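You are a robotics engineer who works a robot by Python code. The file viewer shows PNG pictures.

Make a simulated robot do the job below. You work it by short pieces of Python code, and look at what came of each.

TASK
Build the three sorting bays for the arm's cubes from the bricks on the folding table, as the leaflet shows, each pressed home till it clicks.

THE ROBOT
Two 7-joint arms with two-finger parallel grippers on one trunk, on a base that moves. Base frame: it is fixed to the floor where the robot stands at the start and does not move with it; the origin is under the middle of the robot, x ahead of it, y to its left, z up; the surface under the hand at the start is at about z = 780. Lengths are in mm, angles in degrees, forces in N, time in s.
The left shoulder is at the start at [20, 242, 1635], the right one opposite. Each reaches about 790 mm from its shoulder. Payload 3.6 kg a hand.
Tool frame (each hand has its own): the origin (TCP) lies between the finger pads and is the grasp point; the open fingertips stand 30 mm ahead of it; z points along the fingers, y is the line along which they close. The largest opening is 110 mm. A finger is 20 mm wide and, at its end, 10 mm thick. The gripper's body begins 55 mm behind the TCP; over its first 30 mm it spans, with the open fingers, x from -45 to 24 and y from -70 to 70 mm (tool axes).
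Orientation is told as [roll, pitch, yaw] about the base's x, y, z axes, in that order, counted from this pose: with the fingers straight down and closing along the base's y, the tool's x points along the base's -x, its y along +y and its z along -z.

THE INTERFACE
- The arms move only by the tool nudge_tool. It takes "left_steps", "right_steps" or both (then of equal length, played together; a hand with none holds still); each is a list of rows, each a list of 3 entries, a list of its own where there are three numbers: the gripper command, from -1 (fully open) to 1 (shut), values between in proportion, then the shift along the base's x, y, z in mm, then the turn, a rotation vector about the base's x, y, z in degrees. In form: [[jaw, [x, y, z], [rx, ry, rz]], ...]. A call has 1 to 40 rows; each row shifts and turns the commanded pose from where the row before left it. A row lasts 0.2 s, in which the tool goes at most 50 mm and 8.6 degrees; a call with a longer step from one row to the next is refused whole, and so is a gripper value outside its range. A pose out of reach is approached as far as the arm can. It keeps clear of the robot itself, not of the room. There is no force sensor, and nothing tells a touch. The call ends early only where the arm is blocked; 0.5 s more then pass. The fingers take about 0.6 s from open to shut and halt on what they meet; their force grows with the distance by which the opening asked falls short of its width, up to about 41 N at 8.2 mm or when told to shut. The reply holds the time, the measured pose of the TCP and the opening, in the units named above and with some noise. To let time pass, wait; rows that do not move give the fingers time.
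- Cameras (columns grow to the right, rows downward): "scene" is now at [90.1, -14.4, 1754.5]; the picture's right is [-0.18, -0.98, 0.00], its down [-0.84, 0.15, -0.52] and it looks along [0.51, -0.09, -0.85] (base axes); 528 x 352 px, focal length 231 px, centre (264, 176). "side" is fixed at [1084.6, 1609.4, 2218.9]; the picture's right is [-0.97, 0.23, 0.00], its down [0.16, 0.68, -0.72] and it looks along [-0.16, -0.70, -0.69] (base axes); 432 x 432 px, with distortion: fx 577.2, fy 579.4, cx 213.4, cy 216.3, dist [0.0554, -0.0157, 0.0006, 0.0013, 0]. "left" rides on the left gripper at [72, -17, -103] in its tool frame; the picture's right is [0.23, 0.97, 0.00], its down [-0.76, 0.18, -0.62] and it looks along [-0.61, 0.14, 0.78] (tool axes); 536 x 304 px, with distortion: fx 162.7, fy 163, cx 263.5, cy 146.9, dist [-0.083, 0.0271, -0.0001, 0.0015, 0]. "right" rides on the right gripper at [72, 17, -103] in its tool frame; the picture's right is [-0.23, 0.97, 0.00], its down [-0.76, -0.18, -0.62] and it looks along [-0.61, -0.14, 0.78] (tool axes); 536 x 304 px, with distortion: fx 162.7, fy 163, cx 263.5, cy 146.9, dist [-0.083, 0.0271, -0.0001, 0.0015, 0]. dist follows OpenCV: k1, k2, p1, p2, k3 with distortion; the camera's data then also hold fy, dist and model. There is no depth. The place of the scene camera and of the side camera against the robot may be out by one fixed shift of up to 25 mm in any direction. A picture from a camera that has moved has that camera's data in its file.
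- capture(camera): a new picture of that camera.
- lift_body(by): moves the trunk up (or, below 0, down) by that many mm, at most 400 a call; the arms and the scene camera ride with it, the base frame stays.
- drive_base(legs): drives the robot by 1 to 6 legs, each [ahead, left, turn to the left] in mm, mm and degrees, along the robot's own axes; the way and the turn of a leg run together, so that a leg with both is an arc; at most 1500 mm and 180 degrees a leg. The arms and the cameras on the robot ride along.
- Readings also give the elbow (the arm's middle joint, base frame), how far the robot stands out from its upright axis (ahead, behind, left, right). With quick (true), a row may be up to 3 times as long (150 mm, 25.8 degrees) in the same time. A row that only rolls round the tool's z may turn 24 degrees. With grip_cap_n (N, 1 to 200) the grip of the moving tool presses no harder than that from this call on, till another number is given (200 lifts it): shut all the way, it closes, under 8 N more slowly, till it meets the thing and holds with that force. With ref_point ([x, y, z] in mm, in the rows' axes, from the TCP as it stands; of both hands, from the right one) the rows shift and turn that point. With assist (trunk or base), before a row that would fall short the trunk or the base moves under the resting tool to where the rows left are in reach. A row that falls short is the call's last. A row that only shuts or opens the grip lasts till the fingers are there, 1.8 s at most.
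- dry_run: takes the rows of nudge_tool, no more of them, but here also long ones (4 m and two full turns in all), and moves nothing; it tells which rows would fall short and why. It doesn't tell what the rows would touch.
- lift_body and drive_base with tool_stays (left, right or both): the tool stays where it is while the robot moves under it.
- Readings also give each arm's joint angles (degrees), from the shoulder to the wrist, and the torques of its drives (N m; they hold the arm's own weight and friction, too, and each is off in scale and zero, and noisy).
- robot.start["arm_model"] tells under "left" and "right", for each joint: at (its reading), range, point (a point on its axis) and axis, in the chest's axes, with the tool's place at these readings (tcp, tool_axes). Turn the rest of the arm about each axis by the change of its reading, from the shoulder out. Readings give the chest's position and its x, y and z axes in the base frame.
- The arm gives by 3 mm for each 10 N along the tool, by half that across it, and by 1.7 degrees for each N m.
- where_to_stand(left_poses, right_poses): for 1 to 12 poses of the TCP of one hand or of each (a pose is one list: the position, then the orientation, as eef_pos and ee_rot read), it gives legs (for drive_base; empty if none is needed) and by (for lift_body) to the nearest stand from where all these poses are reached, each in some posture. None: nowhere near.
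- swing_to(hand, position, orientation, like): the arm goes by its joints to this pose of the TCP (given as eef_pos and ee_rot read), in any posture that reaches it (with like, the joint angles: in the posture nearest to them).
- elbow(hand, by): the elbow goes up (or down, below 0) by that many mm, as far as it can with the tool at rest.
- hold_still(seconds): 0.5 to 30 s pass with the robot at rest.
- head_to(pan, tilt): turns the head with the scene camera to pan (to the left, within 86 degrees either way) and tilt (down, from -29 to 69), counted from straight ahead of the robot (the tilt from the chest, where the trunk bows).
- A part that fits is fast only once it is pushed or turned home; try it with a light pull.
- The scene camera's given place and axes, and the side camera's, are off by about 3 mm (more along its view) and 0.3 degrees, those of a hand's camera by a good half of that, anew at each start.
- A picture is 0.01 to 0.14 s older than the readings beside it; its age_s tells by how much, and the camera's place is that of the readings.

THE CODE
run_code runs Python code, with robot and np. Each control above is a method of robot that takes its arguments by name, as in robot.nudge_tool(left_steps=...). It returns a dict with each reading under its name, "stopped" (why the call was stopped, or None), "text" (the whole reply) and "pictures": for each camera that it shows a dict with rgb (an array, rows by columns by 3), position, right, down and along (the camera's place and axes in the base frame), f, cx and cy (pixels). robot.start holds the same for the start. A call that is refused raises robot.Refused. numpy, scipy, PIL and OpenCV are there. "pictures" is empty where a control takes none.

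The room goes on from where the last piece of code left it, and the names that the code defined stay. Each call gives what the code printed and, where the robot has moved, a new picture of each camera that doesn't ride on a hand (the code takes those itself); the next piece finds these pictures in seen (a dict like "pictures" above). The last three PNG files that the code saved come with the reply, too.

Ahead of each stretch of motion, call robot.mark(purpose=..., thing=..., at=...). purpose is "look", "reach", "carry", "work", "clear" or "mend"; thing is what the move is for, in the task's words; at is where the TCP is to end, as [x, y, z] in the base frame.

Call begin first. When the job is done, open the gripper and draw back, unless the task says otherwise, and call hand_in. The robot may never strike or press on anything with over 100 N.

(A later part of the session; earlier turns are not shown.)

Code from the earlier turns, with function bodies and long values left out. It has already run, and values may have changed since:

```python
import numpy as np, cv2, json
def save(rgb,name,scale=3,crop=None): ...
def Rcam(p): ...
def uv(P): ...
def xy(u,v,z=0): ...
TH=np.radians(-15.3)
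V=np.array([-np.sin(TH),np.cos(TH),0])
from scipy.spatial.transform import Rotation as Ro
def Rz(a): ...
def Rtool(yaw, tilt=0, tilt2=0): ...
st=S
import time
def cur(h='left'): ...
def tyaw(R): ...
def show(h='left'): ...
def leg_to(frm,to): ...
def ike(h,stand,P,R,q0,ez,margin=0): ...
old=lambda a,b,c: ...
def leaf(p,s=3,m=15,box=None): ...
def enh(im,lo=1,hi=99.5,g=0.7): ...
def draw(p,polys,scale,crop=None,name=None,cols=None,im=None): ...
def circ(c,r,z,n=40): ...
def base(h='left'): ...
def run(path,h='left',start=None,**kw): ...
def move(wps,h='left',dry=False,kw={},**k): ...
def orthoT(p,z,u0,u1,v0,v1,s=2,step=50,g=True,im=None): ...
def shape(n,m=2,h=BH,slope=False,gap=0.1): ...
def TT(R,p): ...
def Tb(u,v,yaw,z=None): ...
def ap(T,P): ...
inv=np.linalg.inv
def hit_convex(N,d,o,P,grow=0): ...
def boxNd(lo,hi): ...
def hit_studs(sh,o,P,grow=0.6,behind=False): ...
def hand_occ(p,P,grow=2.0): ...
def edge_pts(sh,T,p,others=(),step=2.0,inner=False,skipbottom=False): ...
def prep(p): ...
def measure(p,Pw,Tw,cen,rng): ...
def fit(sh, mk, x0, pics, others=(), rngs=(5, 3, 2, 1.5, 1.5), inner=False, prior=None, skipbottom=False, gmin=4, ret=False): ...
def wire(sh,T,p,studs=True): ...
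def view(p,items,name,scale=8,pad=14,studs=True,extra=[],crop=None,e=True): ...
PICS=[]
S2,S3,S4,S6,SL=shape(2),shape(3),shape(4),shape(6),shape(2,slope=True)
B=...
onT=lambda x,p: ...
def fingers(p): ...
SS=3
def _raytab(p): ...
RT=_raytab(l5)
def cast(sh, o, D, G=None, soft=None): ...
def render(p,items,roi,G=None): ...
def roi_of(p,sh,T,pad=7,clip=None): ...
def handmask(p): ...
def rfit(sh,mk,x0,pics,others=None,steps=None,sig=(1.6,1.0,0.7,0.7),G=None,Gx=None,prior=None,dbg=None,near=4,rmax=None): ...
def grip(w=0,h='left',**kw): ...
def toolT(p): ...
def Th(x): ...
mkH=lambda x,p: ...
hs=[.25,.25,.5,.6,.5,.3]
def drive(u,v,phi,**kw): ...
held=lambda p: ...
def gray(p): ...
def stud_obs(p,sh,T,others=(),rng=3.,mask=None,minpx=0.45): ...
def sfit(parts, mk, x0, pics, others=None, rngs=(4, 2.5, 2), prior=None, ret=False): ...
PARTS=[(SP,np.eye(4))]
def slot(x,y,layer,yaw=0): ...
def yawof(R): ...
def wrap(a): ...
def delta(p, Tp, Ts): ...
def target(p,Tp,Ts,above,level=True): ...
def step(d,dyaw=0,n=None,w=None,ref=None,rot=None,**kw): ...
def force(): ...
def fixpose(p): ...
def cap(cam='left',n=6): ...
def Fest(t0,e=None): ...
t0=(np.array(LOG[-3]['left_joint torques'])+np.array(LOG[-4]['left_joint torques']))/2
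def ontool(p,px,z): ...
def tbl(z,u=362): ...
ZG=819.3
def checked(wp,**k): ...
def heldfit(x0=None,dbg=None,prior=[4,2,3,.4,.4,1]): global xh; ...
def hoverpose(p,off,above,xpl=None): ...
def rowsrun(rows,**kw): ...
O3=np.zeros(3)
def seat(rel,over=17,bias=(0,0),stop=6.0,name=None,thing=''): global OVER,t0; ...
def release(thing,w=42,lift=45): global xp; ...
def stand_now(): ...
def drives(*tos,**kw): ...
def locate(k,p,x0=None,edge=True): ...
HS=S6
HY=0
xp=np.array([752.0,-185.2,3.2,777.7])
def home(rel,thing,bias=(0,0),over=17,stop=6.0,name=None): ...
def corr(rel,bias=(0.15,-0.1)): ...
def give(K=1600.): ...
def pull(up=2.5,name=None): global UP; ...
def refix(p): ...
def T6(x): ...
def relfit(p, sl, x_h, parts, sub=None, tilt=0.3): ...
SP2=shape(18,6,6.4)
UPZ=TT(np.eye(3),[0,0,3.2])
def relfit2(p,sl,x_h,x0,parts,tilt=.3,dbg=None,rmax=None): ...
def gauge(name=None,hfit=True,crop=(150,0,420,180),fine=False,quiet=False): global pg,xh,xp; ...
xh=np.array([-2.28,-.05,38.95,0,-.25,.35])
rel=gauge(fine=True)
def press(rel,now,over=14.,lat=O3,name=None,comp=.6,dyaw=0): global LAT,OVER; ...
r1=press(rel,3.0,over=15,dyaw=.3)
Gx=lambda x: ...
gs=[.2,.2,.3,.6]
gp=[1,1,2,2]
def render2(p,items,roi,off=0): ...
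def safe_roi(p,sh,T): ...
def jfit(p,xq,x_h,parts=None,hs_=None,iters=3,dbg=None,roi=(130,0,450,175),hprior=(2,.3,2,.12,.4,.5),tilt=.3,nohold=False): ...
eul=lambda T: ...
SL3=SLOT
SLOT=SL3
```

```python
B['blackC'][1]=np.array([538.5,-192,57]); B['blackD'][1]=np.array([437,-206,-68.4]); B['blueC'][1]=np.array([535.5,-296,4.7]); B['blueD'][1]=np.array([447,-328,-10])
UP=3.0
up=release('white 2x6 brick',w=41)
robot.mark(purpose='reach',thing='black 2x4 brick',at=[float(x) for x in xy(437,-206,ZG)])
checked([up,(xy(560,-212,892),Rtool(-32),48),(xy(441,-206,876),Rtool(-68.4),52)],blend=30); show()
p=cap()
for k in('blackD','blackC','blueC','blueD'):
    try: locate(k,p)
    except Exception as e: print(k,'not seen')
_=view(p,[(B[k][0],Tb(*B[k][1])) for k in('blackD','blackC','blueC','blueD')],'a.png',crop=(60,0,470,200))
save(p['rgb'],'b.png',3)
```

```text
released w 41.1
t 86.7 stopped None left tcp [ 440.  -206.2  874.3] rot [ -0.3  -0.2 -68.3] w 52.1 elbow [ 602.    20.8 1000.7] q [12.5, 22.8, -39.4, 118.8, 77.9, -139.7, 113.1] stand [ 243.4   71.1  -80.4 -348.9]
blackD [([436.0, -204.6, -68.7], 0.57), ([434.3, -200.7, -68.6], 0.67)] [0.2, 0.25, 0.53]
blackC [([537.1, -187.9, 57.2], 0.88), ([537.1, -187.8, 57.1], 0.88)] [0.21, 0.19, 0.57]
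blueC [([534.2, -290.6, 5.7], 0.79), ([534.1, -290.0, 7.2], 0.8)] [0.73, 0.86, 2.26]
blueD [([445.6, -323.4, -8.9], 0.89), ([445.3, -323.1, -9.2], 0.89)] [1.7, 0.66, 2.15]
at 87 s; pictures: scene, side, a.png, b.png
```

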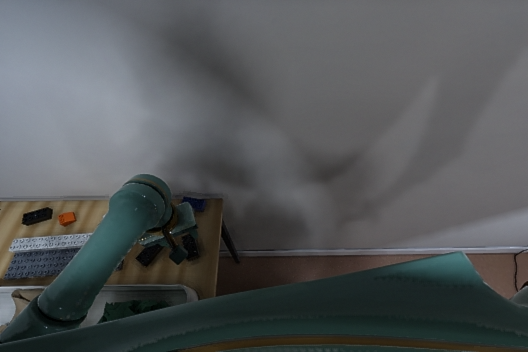

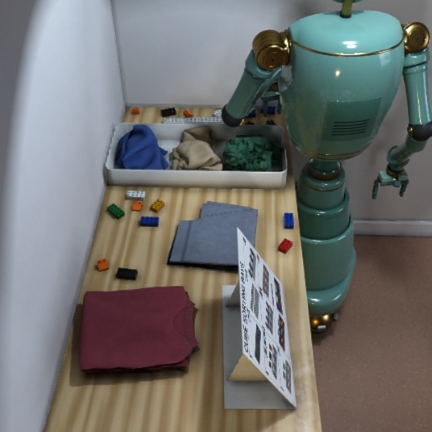

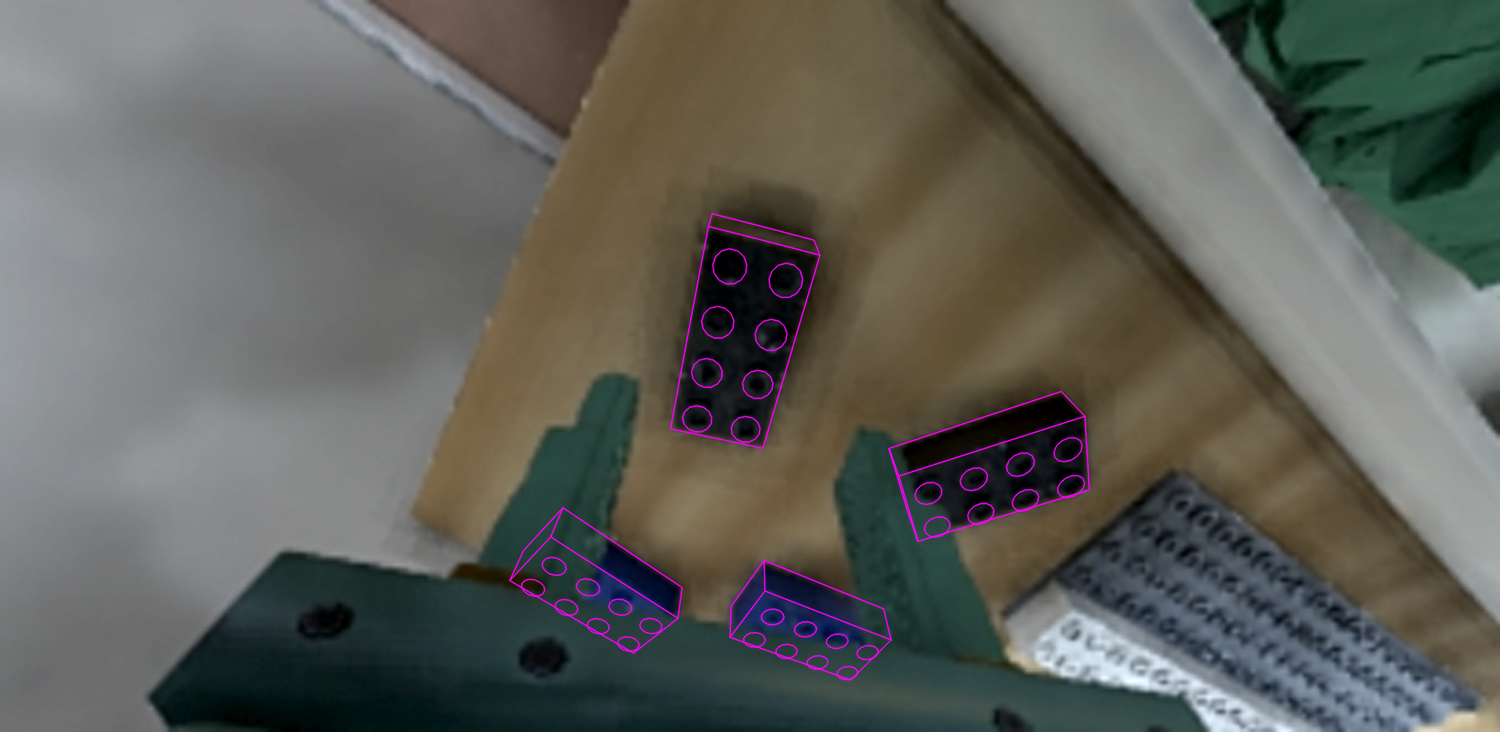

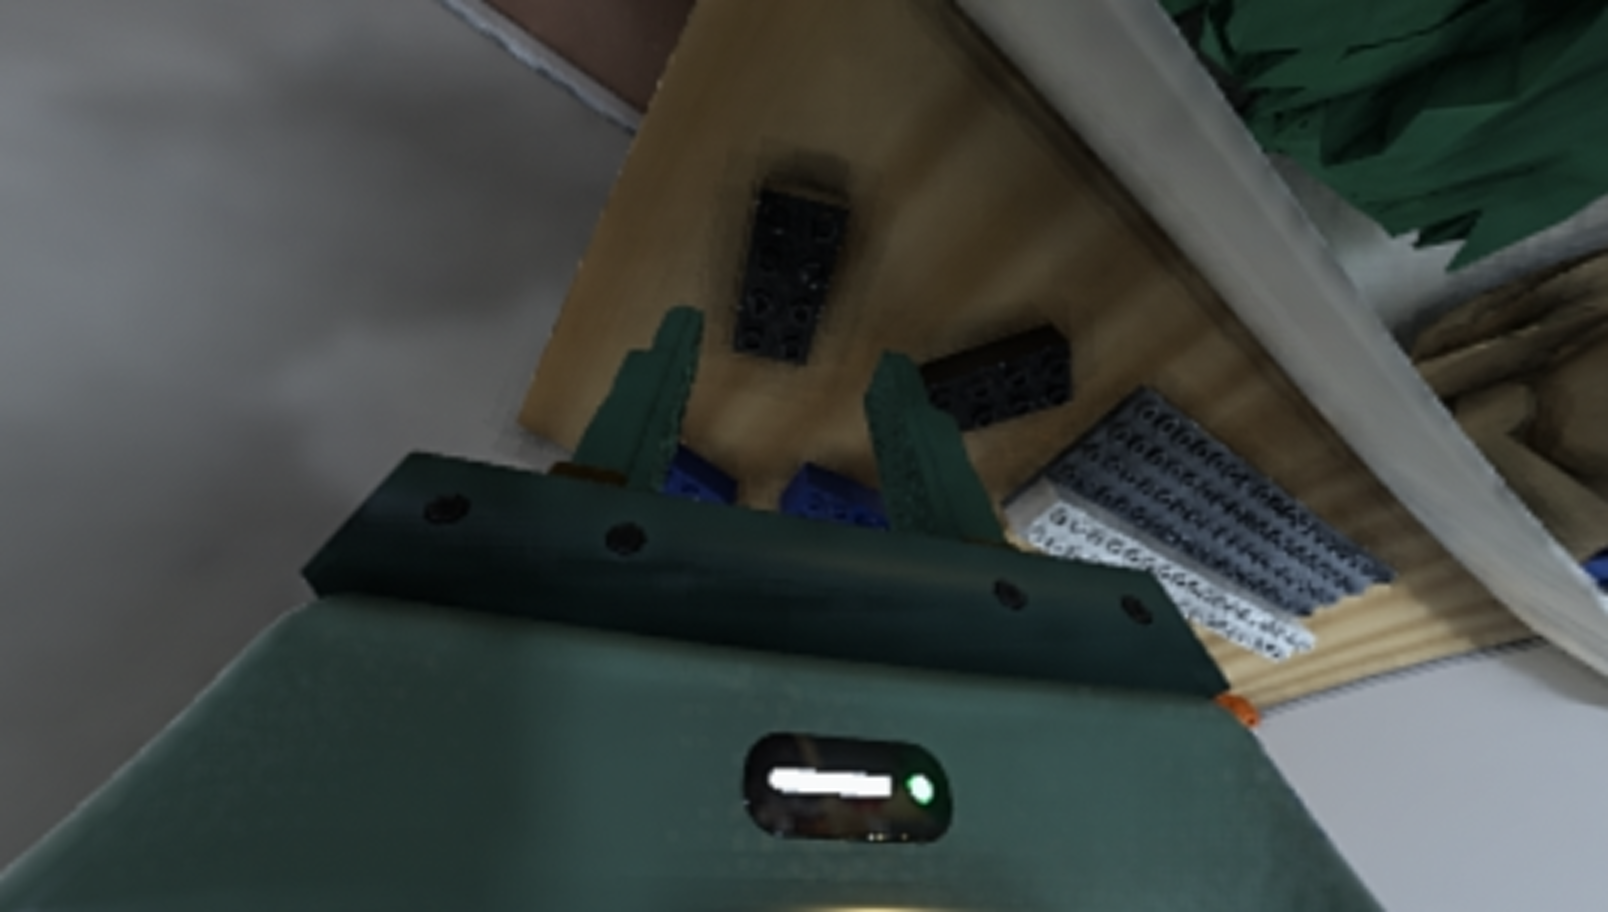

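```python
def gauge(name=None,dbg=None,crop=(130,0,450,180),upd_h=True):
    global xp,xh,pg,TL_
    p=pg=cap(); Tc=toolT(p)@Th(xh)
    xq,j=sfit(PARTS,lambda x,p:Tb(*x),xp,[p],others=lambda p:[(HS,Tc)],prior=[10,10,3,3])
    Tp,h,Tl,i=jfit(p,xq,xh,dbg=dbg)
    if i['last']>.25: Tp,h,Tl,i=jfit(p,xq,h,dbg=dbg,iters=4)
    if upd_h: xh=h
    c=uv(Tp[:3,3]); xp=np.array([c[0],c[1],yawof(Tp[:3,:3])-np.degrees(TH),xq[3]]); TL_=Tl
    e=np.r_[Tl[:3,3]-SLOT[:3,3],wrap(yawof(Tl[:3,:3])-yawof(SLOT[:3,:3]))]
    print(' OFF',e.round(2).tolist(),'tilt',eul(Tl@inv(TT(SLOT[:3,:3],O3)))[:2].round(1),'held',h.round(2).tolist(),'plate',xp.round(1),j['n'],i,'tcp',uv(cur()[0]),tyaw(cur()[1]),'F',round(Fest(t0)[0],1))
    if name: view(p,[(s,Tp@T) for s,T in PARTS]+[(HS,Tp@Tl)],name,crop=crop)
    return e
def cvec(e,bias=(0,0)):
    P,R=cur(); Tc=toolT(pg)@Th(xh); d=Tb(*xp)[:3,:3]@np.array([bias[0]-e[0],bias[1]-e[1],0]); dy=-e[3]
    d+=Rz(dy)@(P-Tc[:3,3])-(P-Tc[:3,3]); d[2]=0; return d,dy
def adjust(e,above=6.0,bias=(0,0),k=1.):
    d,dy=cvec(e,bias); dz=min(0,above-e[2]); d=d*k
    rowsrun([(0,d*.75+[0,0,dz*.3],[0,0,dy*k]),(0,d*.25+[0,0,dz*.7],O3)])
def touch(e,pre=2.2,bias=(0,0)):
    d,dy=cvec(e,bias); dz=e[2]-3.4+pre
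    rowsrun([(0,d+[0,0,-dz*.25],[0,0,dy]),(0,[0,0,-dz*.4],O3),(0,[0,0,-dz*.35],O3)])
def press(e,now,thing,over=14.,comp=.6,name=None):
    global OVER,LAT
    P=cur()[0]; robot.mark(purpose='work',thing=thing,at=[float(x) for x in P-[0,0,e[2]]])
    tot=e[2]+over-now; g=give()*33*over/14; g[2]=0; LAT=-g*comp
    rowsrun([(0,LAT*f+[0,0,-tot*f],O3) for f in(.2,.3,.3,.2)])
    r=gauge(name)
    if st['stopped']: OVER=0;LAT=O3
    else: OVER=now+tot-(e[2]-r[2])
    print(' fell',round(P[2]-cur()[0][2],2),'over',round(OVER,1)); return r
def pull(up=2.5,name=None):
    global UP
    z=cur()[0][2]; tot=OVER+up
    rowsrun([(0,-LAT*l+[0,0,tot*f],O3) for f,l in((.55,.6),(.33,.4),(.12,0))]); r=gauge(name); UP=cur()[0][2]-z; print(' rose',round(UP,2)); return r
def finish(e,now,thing,over=14.):
    r1=press(e,now,thing,over=over)
    if r1[2]>1.2: print('NOT HOME'); return False
    r2=pull(2.5,'a.png'); ok=(r2[2]-r1[2]<.9) and UP>1.2; print('HOLDS' if ok else 'CHECK'); return ok
def pick(k,yaw=None,w=50,hy=0,z=None,via=True):
    global HS,HY
    u_,v_,a_=B[k][1]; a_=a_ if yaw is None else yaw; z=z or ZG
    wp=[(xy(u_,v_,z),Rtool(a_),w)]
    if via: wp=[(xy(u_,v_,z+36),Rtool(a_),w)]+wp
    checked(wp,v=40,blend=20); show(); grip(0); HS=B[k][0]; HY=hy
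    return heldfit([0,0,z-781,0,0,.3],prior=[4,1,2,.15,.4,.7],dbg='b.png')
xp=np.array([753.0,-187.0,3.65,777.3])
p=pick('blackD')
assert 28<st['left_grip_width']<33
SLOT=slot(-128,16,0,-90)
P,R=hoverpose(p,(0,3),9); print(uv(P),tyaw(R))
robot.mark(purpose='carry',thing='black 2x4 brick',at=[float(x) for x in P-[0,0,9]])
P0,R_=cur()
checked([(P0+[0,0,48],R_,0),(P+[0,0,34]+V*3,R,0),(P,R,0)],blend=20,v=42); show(); t0=np.array(st['left_joint torques'])
e=gauge('a.png',dbg='c.png')
```

```text
t 87.8 stopped None left tcp [ 435.2 -200.7  820.9] rot [ -0.1   0.2 -68.6] w 51.0 elbow [598.3  35.1 991. ] q [9.6, 22.5, -42.0, 110.8, 63.1, -122.8, 100.2] stand [ 243.3   71.2  -80.4 -348.6]
 held [-1.27, -0.04, 39.87, 0.0, 0.04, 0.11] 0.73 [0.39, 0.19, 0.6, 0.15, 0.34, 0.32] w 30.3
[ 624.  -174.9  835.8] [  0.    0.  -86.2]
t 90.3 stopped None left tcp [ 622.8 -174.3  836. ] rot [  0.6  -0.3 -86.1] w 30.3 elbow [ 699.4  104.2 1053.2] q [-2.3, 44.0, -18.3, 113.1, 72.4, -108.2, 57.4] stand [ 243.5   71.3  -80.4 -348.1]
 OFF [-2.26, 1.79, 9.95, -0.16] tilt [-0.2 -0.5] held [-1.03, -0.07, 39.63, -0.0, -0.03, 0.05] plate [ 754.4 -184.2    4.   777.3] 44 {'r2': 0.77, 'last': 0.09, 'sd': [0.1, 0.1, 0.18, 0.29, 0.14, 0.46]} tcp [ 622.8 -174.3  836. ] [  0.6  -0.3 -86.1] F -0.0
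at 90 s; pictures: scene, side, b.png, c.png, a.png
```

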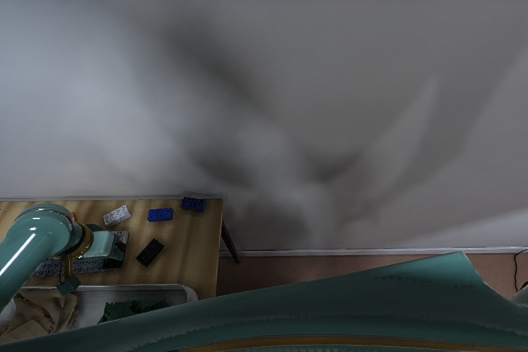

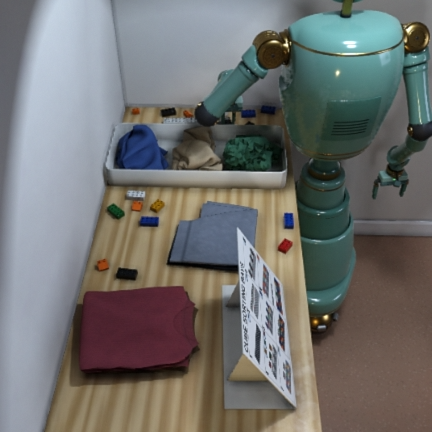

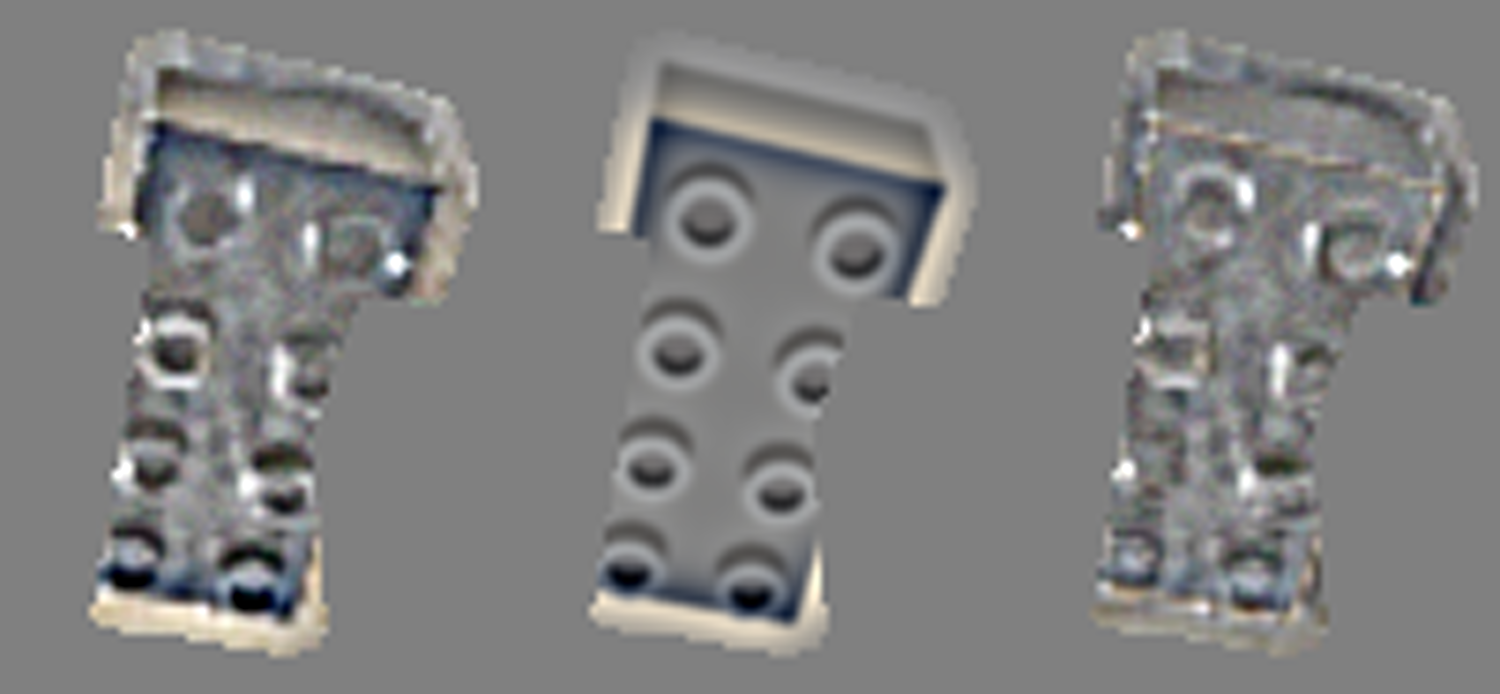

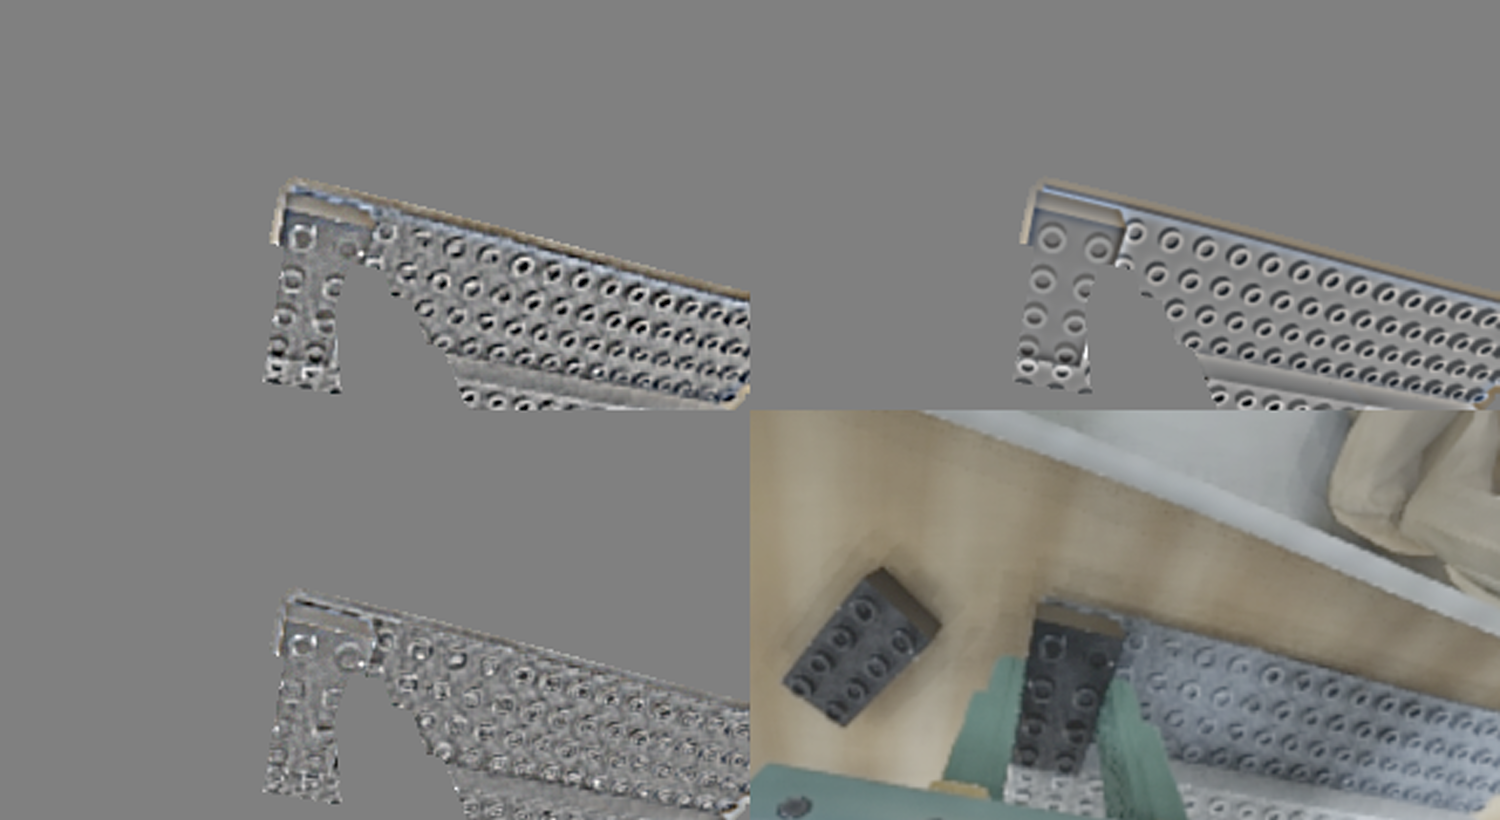

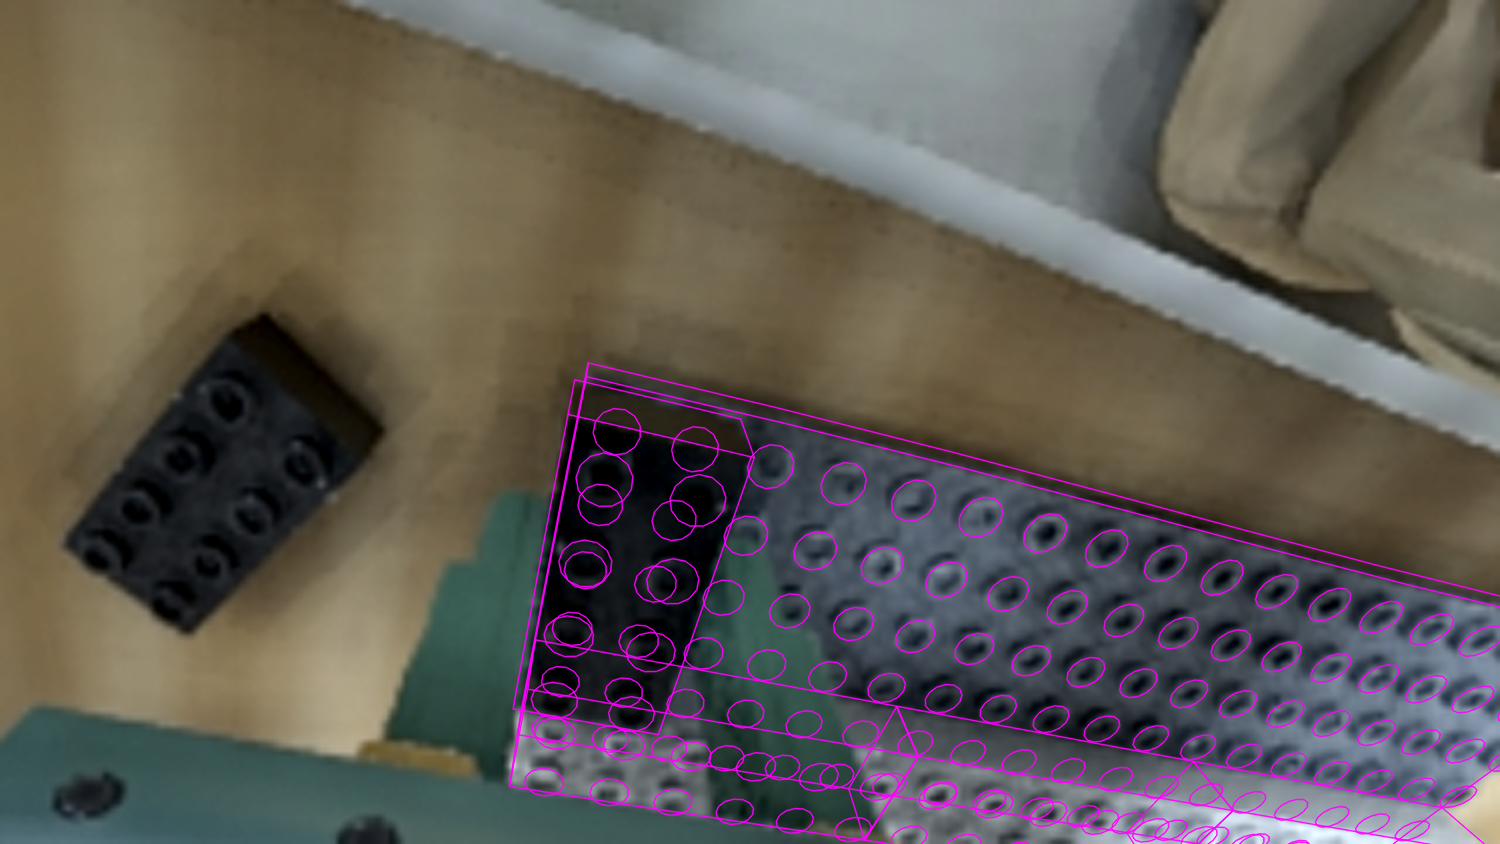

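```python
def align(e,bias=(0,0),tol=.6,above=6.3):
    for i in range(4):
        if np.abs(e[:2]-bias).max()<tol and abs(e[3])<.8: break
        adjust(e,above,bias,k=1 if i==0 else .85); e=gauge()
    return e
def place(e,thing,bias=(0,0),over=14.,tol=.55):
    global t0
    e=align(e,bias); t0=np.array(st['left_joint torques']); touch(e,bias=bias); e=gauge('a.png')
    if np.abs(e[:2]-bias).max()<tol and e[2]<4.3: return finish(e,2.0,thing,over),e
    print('NOT CENTRED'); return False,e
ok,e=place(e,'black 2x4 brick')
```

```text
OFF [0.31, 0.21, 6.74, -0.09] tilt [-0.1 -0.5] held [-0.91, -0.11, 39.45, -0.01, 0.01, 0.02] plate [ 755.5 -185.9    4.1  776.8] 48 {'r2': 0.76, 'last': 0.08, 'sd': [0.1, 0.1, 0.18, 0.31, 0.14, 0.5]} tcp [ 626.7 -177.7  832.4] [  0.5  -0.2 -86. ] F -0.5
 OFF [-0.63, 0.29, 4.7, -0.15] tilt [ 0.  -0.7] held [-0.9, -0.12, 39.55, -0.01, 0.01, 0.04] plate [ 754.7 -184.3    4.2  776.9] 47 {'r2': 0.75, 'last': 0.04, 'sd': [0.1, 0.1, 0.18, 0.3, 0.14, 0.48]} tcp [ 624.7 -176.6  830.4] [  0.7   0.  -85.9] F 8.3
NOT CENTRED
at 92 s; pictures: scene, side, a.png
```

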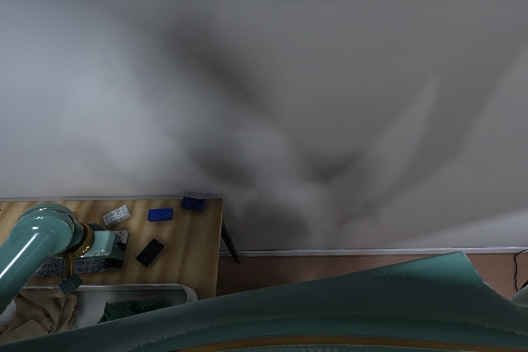

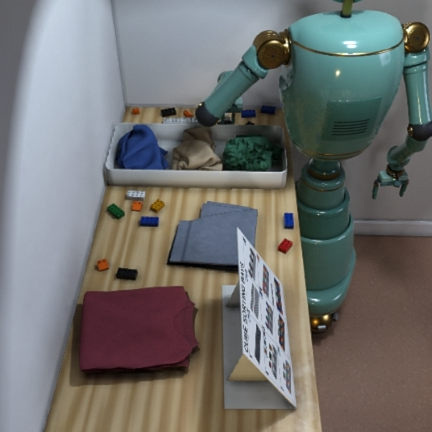

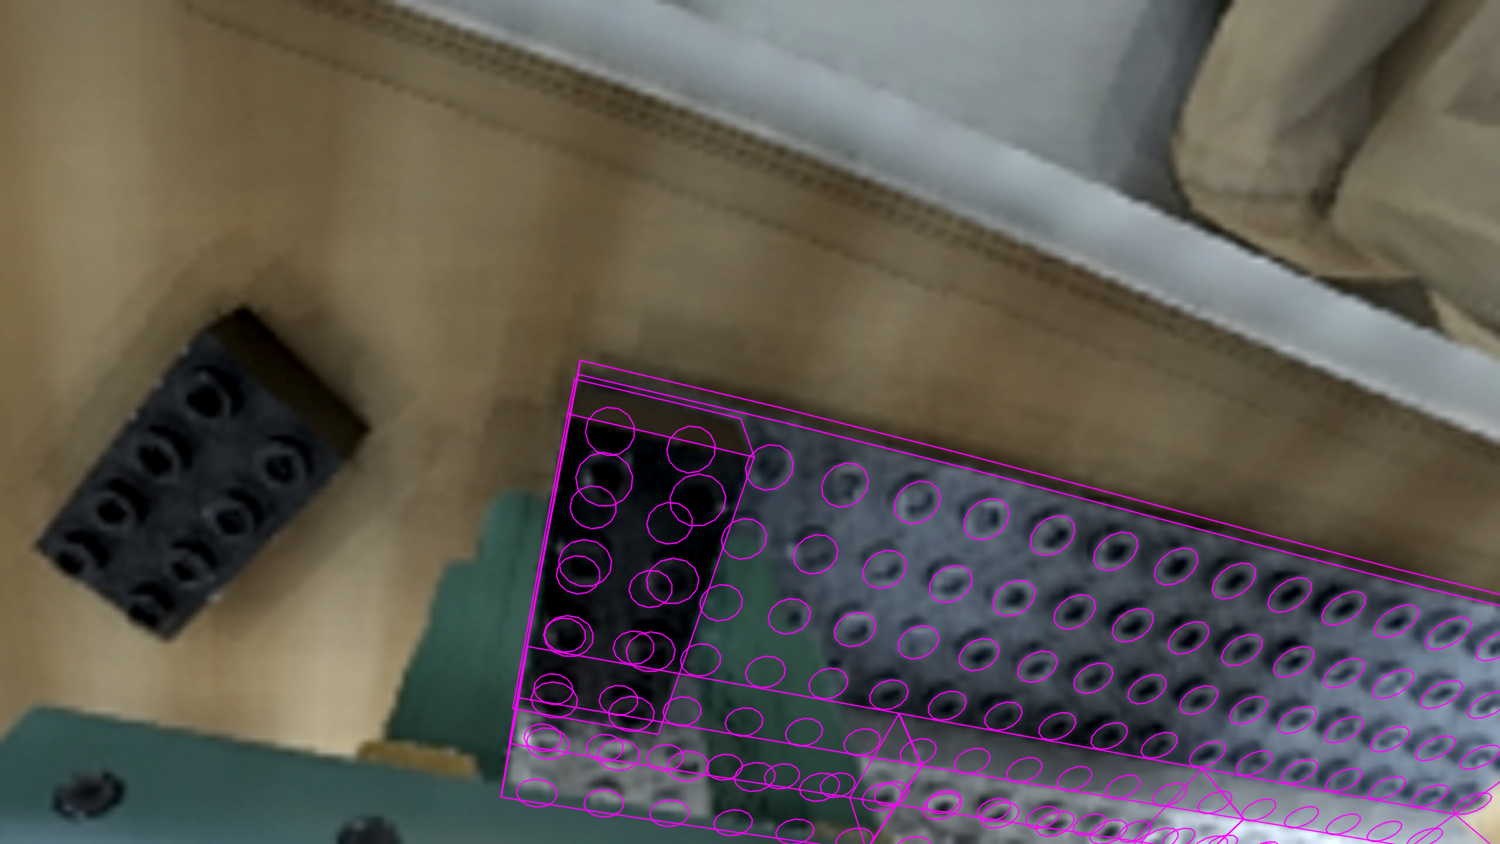

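```python
d,dy=cvec(e); 
rowsrun([(0,[0,0,2.6],O3),(0,d*1.15,[0,0,dy]),(0,[0,0,-1.2],O3),(0,[0,0,-1.4],O3)]); e=gauge()
```

```text
OFF [0.13, 0.3, 3.79, -0.37] tilt [-0.1 -0.5] held [-0.91, -0.09, 39.7, -0.01, 0.11, 0.08] plate [ 755.7 -184.9    4.3  776. ] 47 {'r2': 0.76, 'last': 0.07, 'sd': [0.1, 0.1, 0.18, 0.28, 0.14, 0.46]} tcp [ 626.7 -177.2  828.9] [  0.5  -0.2 -86. ] F 8.0
at 93 s; pictures: scene, side
```

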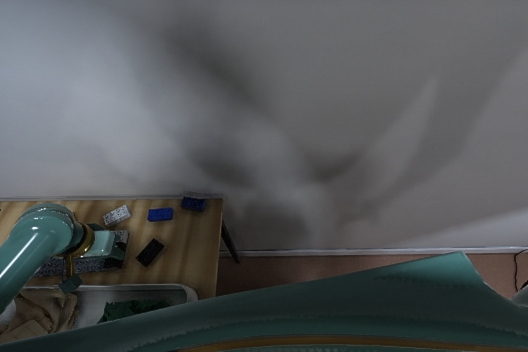

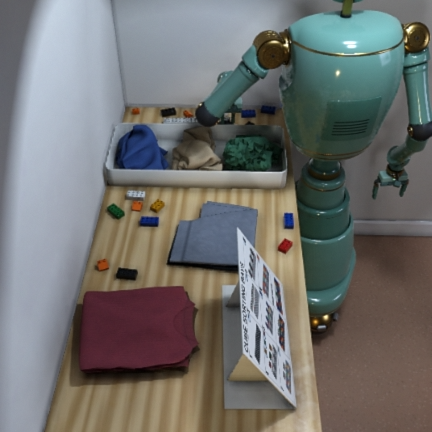

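```python
ok=finish(e,2.6,'black 2x4 brick',over=13)
```

```text
OFF [0.14, -0.12, 0.37, -0.39] tilt [-0.1 -0.5] held [-1.3, 0.01, 39.99, 0.0, 0.04, 0.11] plate [ 754.9 -184.     4.4  777.7] 42 {'r2': 0.77, 'last': 0.09, 'sd': [0.1, 0.1, 0.17, 0.26, 0.13, 0.43]} tcp [ 625.6 -176.5  827.3] [  0.6  -0.3 -85.9] F 38.9
 fell 1.6 over 13.4
 OFF [-0.32, 0.07, 1.03, -0.37] tilt [-0.2 -0.2] held [-1.45, 0.03, 40.2, 0.01, -0.04, 0.06] plate [ 754.1 -185.4    4.2  777.5] 44 {'r2': 0.76, 'last': 0.1, 'sd': [0.11, 0.11, 0.19, 0.27, 0.14, 0.44]} tcp [ 624.7 -177.2  828.5] [  0.2  -0.2 -86.1] F -1.7
 rose 1.2
HOLDS
at 95 s; pictures: scene, side, a.png
```

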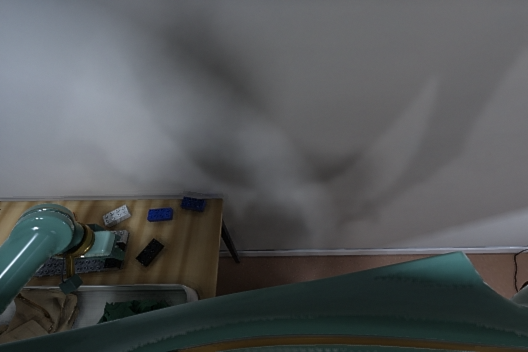

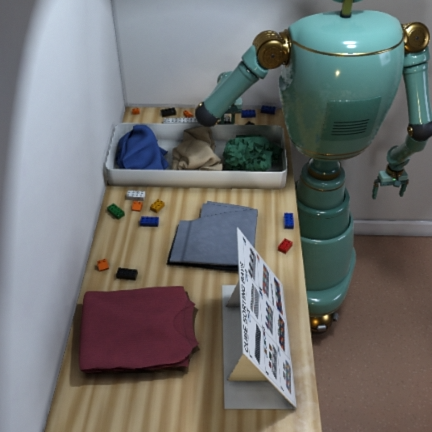

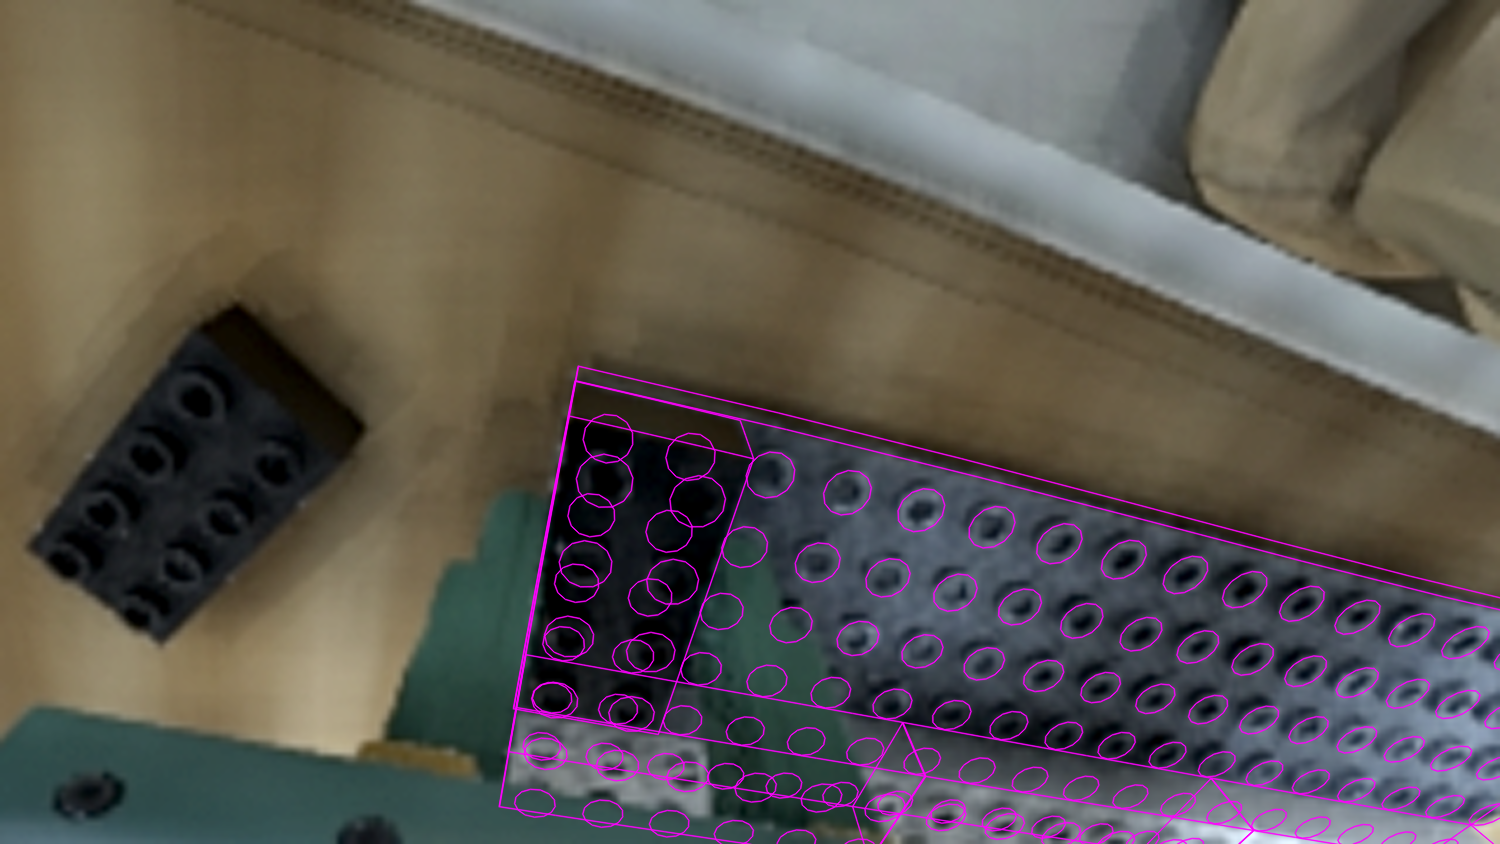

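```python
rowsrun([(0,[0,0,2.5],O3)]); e=gauge(dbg='a.png'); print(Fest(t0))
```

```text
OFF [-0.34, 0.07, 1.04, -0.37] tilt [-0.3 -0.3] held [-1.44, -0.0, 40.12, 0.0, -0.12, 0.06] plate [ 755.3 -185.7    4.2  779.7] 44 {'r2': 0.76, 'last': 0.11, 'sd': [0.11, 0.11, 0.18, 0.26, 0.14, 0.43]} tcp [ 625.9 -177.5  830.7] [  0.2  -0.2 -86.1] F -2.5
(-2.5224406491956723, [0.299, 0.091, 0.209, 0.23, -0.007, 0.005, 0.0], array([ -4.3, -12.1,  -1.1,   0.8]))
at 95 s; pictures: scene, side, a.png
```

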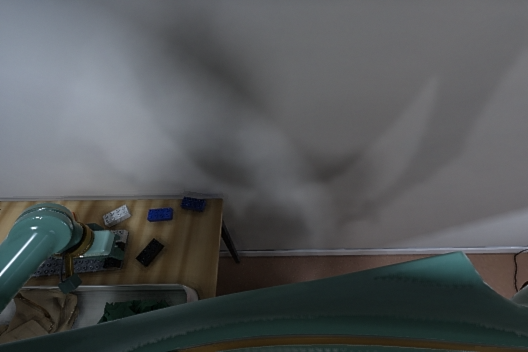

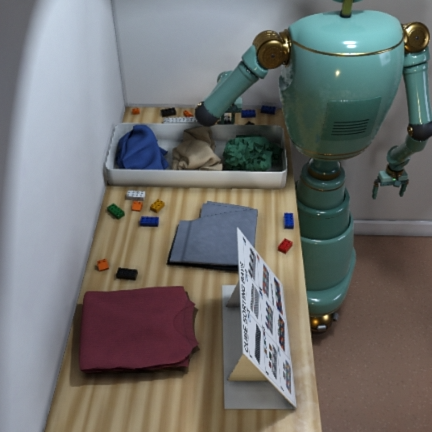

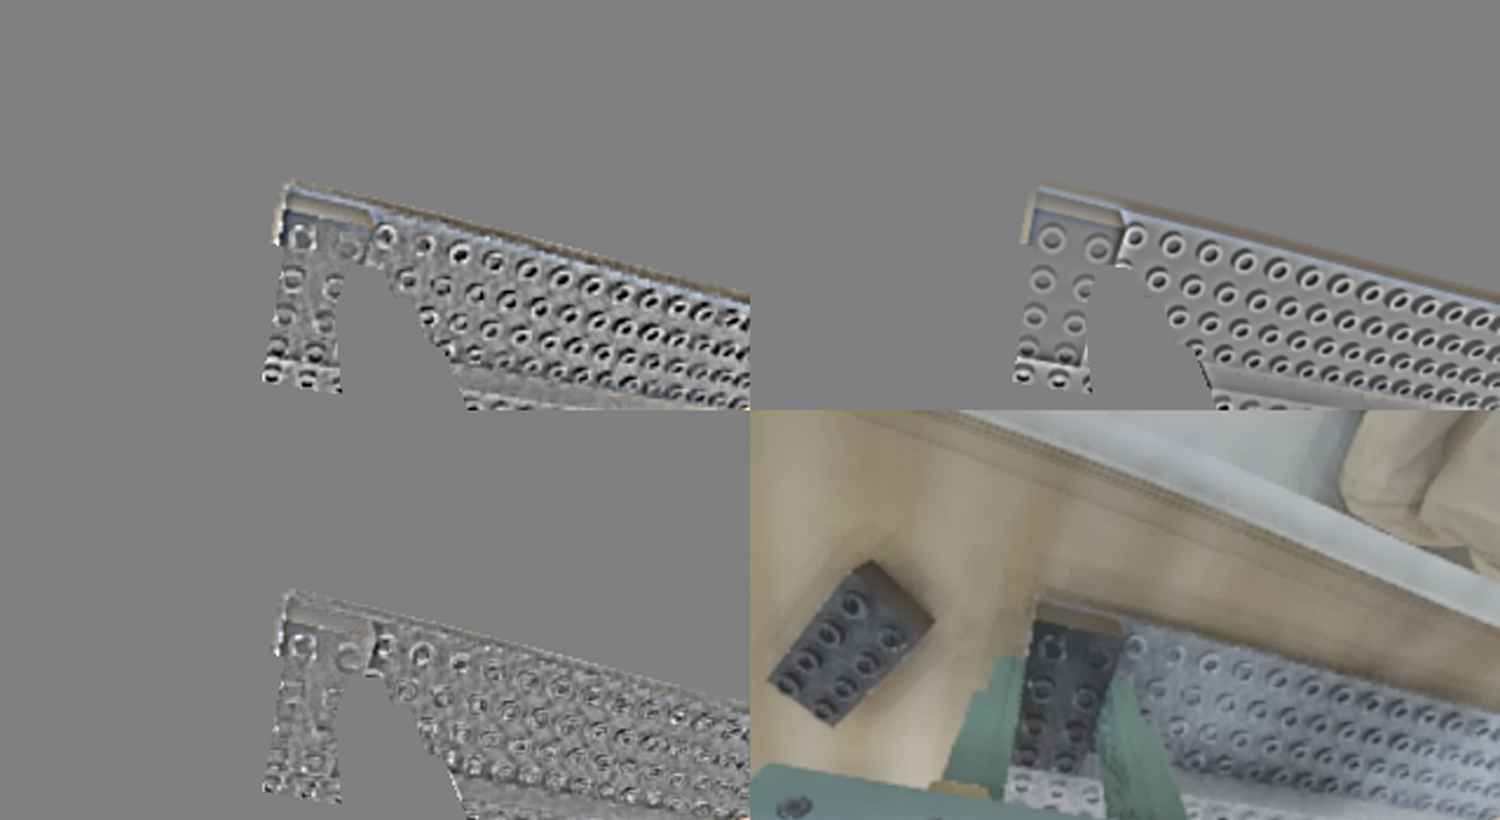

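```python
UP=3.6
up=release('black 2x4 brick',w=41,lift=36)
locate('blackC',pg)
u_,v_,a_=B['blackC'][1]; a_-=180
robot.mark(purpose='reach',thing='second black 2x4 brick',at=[float(x) for x in xy(u_,v_,ZG)])
checked([up,(xy(u_,v_,862),Rtool(a_),50),(xy(u_,v_,ZG),Rtool(a_),50)],blend=20,v=35); show()
grip(0); HS=S4; HY=0; p=heldfit([0,0,39,0,0,.2],prior=[4,1,2,.15,.4,.7],dbg='b.png')
assert 28<st['left_grip_width']<33
SLOT=slot(-48,16,0,-90)
def tohover(p,off,above,thing,lift=48,via=[]):
    global t0
    P,R=hoverpose(p,off,above); robot.mark(purpose='carry',thing=thing,at=[float(x) for x in P-[0,0,above]])
    P0,R_=cur(); wp=([(P0+[0,0,lift],R_,0)] if lift else [])+via
    checked(wp+[(P+[0,0,36],R,0),(P,R,0)],blend=18,v=42); show(); t0=np.array(st['left_joint torques'])
    return gauge('a.png')
e=tohover(p,(0,3),12,'black 2x4 brick',lift=55)
```

```text
released w 41.1
blackC [([540.7, -187.6, 56.8], 0.75), ([540.8, -187.8, 56.1], 0.82)] [0.09, 0.1, 0.24]
t 98.8 stopped None left tcp [ 542.  -187.3  819.4] rot [   0.1    0.2 -123.8] w 50.6 elbow [ 666.    73.2 1028.5] q [5.3, 37.5, -32.8, 112.9, 67.7, -111.5, 31.9] stand [ 244.1   70.5  -80.4 -349.3]
 held [-1.09, 0.01, 38.94, 0.0, -0.07, -0.03] 0.76 [0.33, 0.16, 0.51, 0.15, 0.32, 0.29] w 30.5
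t 101.7 stopped None left tcp [ 705.9 -167.6  839.8] rot [  0.1  -0.1 -85.6] w 30.5 elbow [ 720.3  116.5 1079.8] q [-5.8, 50.0, -8.6, 105.4, 77.6, -101.1, 43.0] stand [ 245.    70.5  -80.4 -348.5]
 OFF [0.67, 3.58, 13.25, 0.02] tilt [-0.1 -0.1] held [-1.28, -0.05, 39.23, 0.0, -0.18, 0.14] plate [ 754.7 -185.     4.2  778.2] 54 {'r2': 0.72, 'last': 0.03, 'sd': [0.06, 0.07, 0.09, 0.35, 0.14, 0.51]} tcp [ 705.9 -167.6  839.8] [  0.1  -0.1 -85.6] F -0.0
at 102 s; pictures: scene, side, b.png, a.png
```

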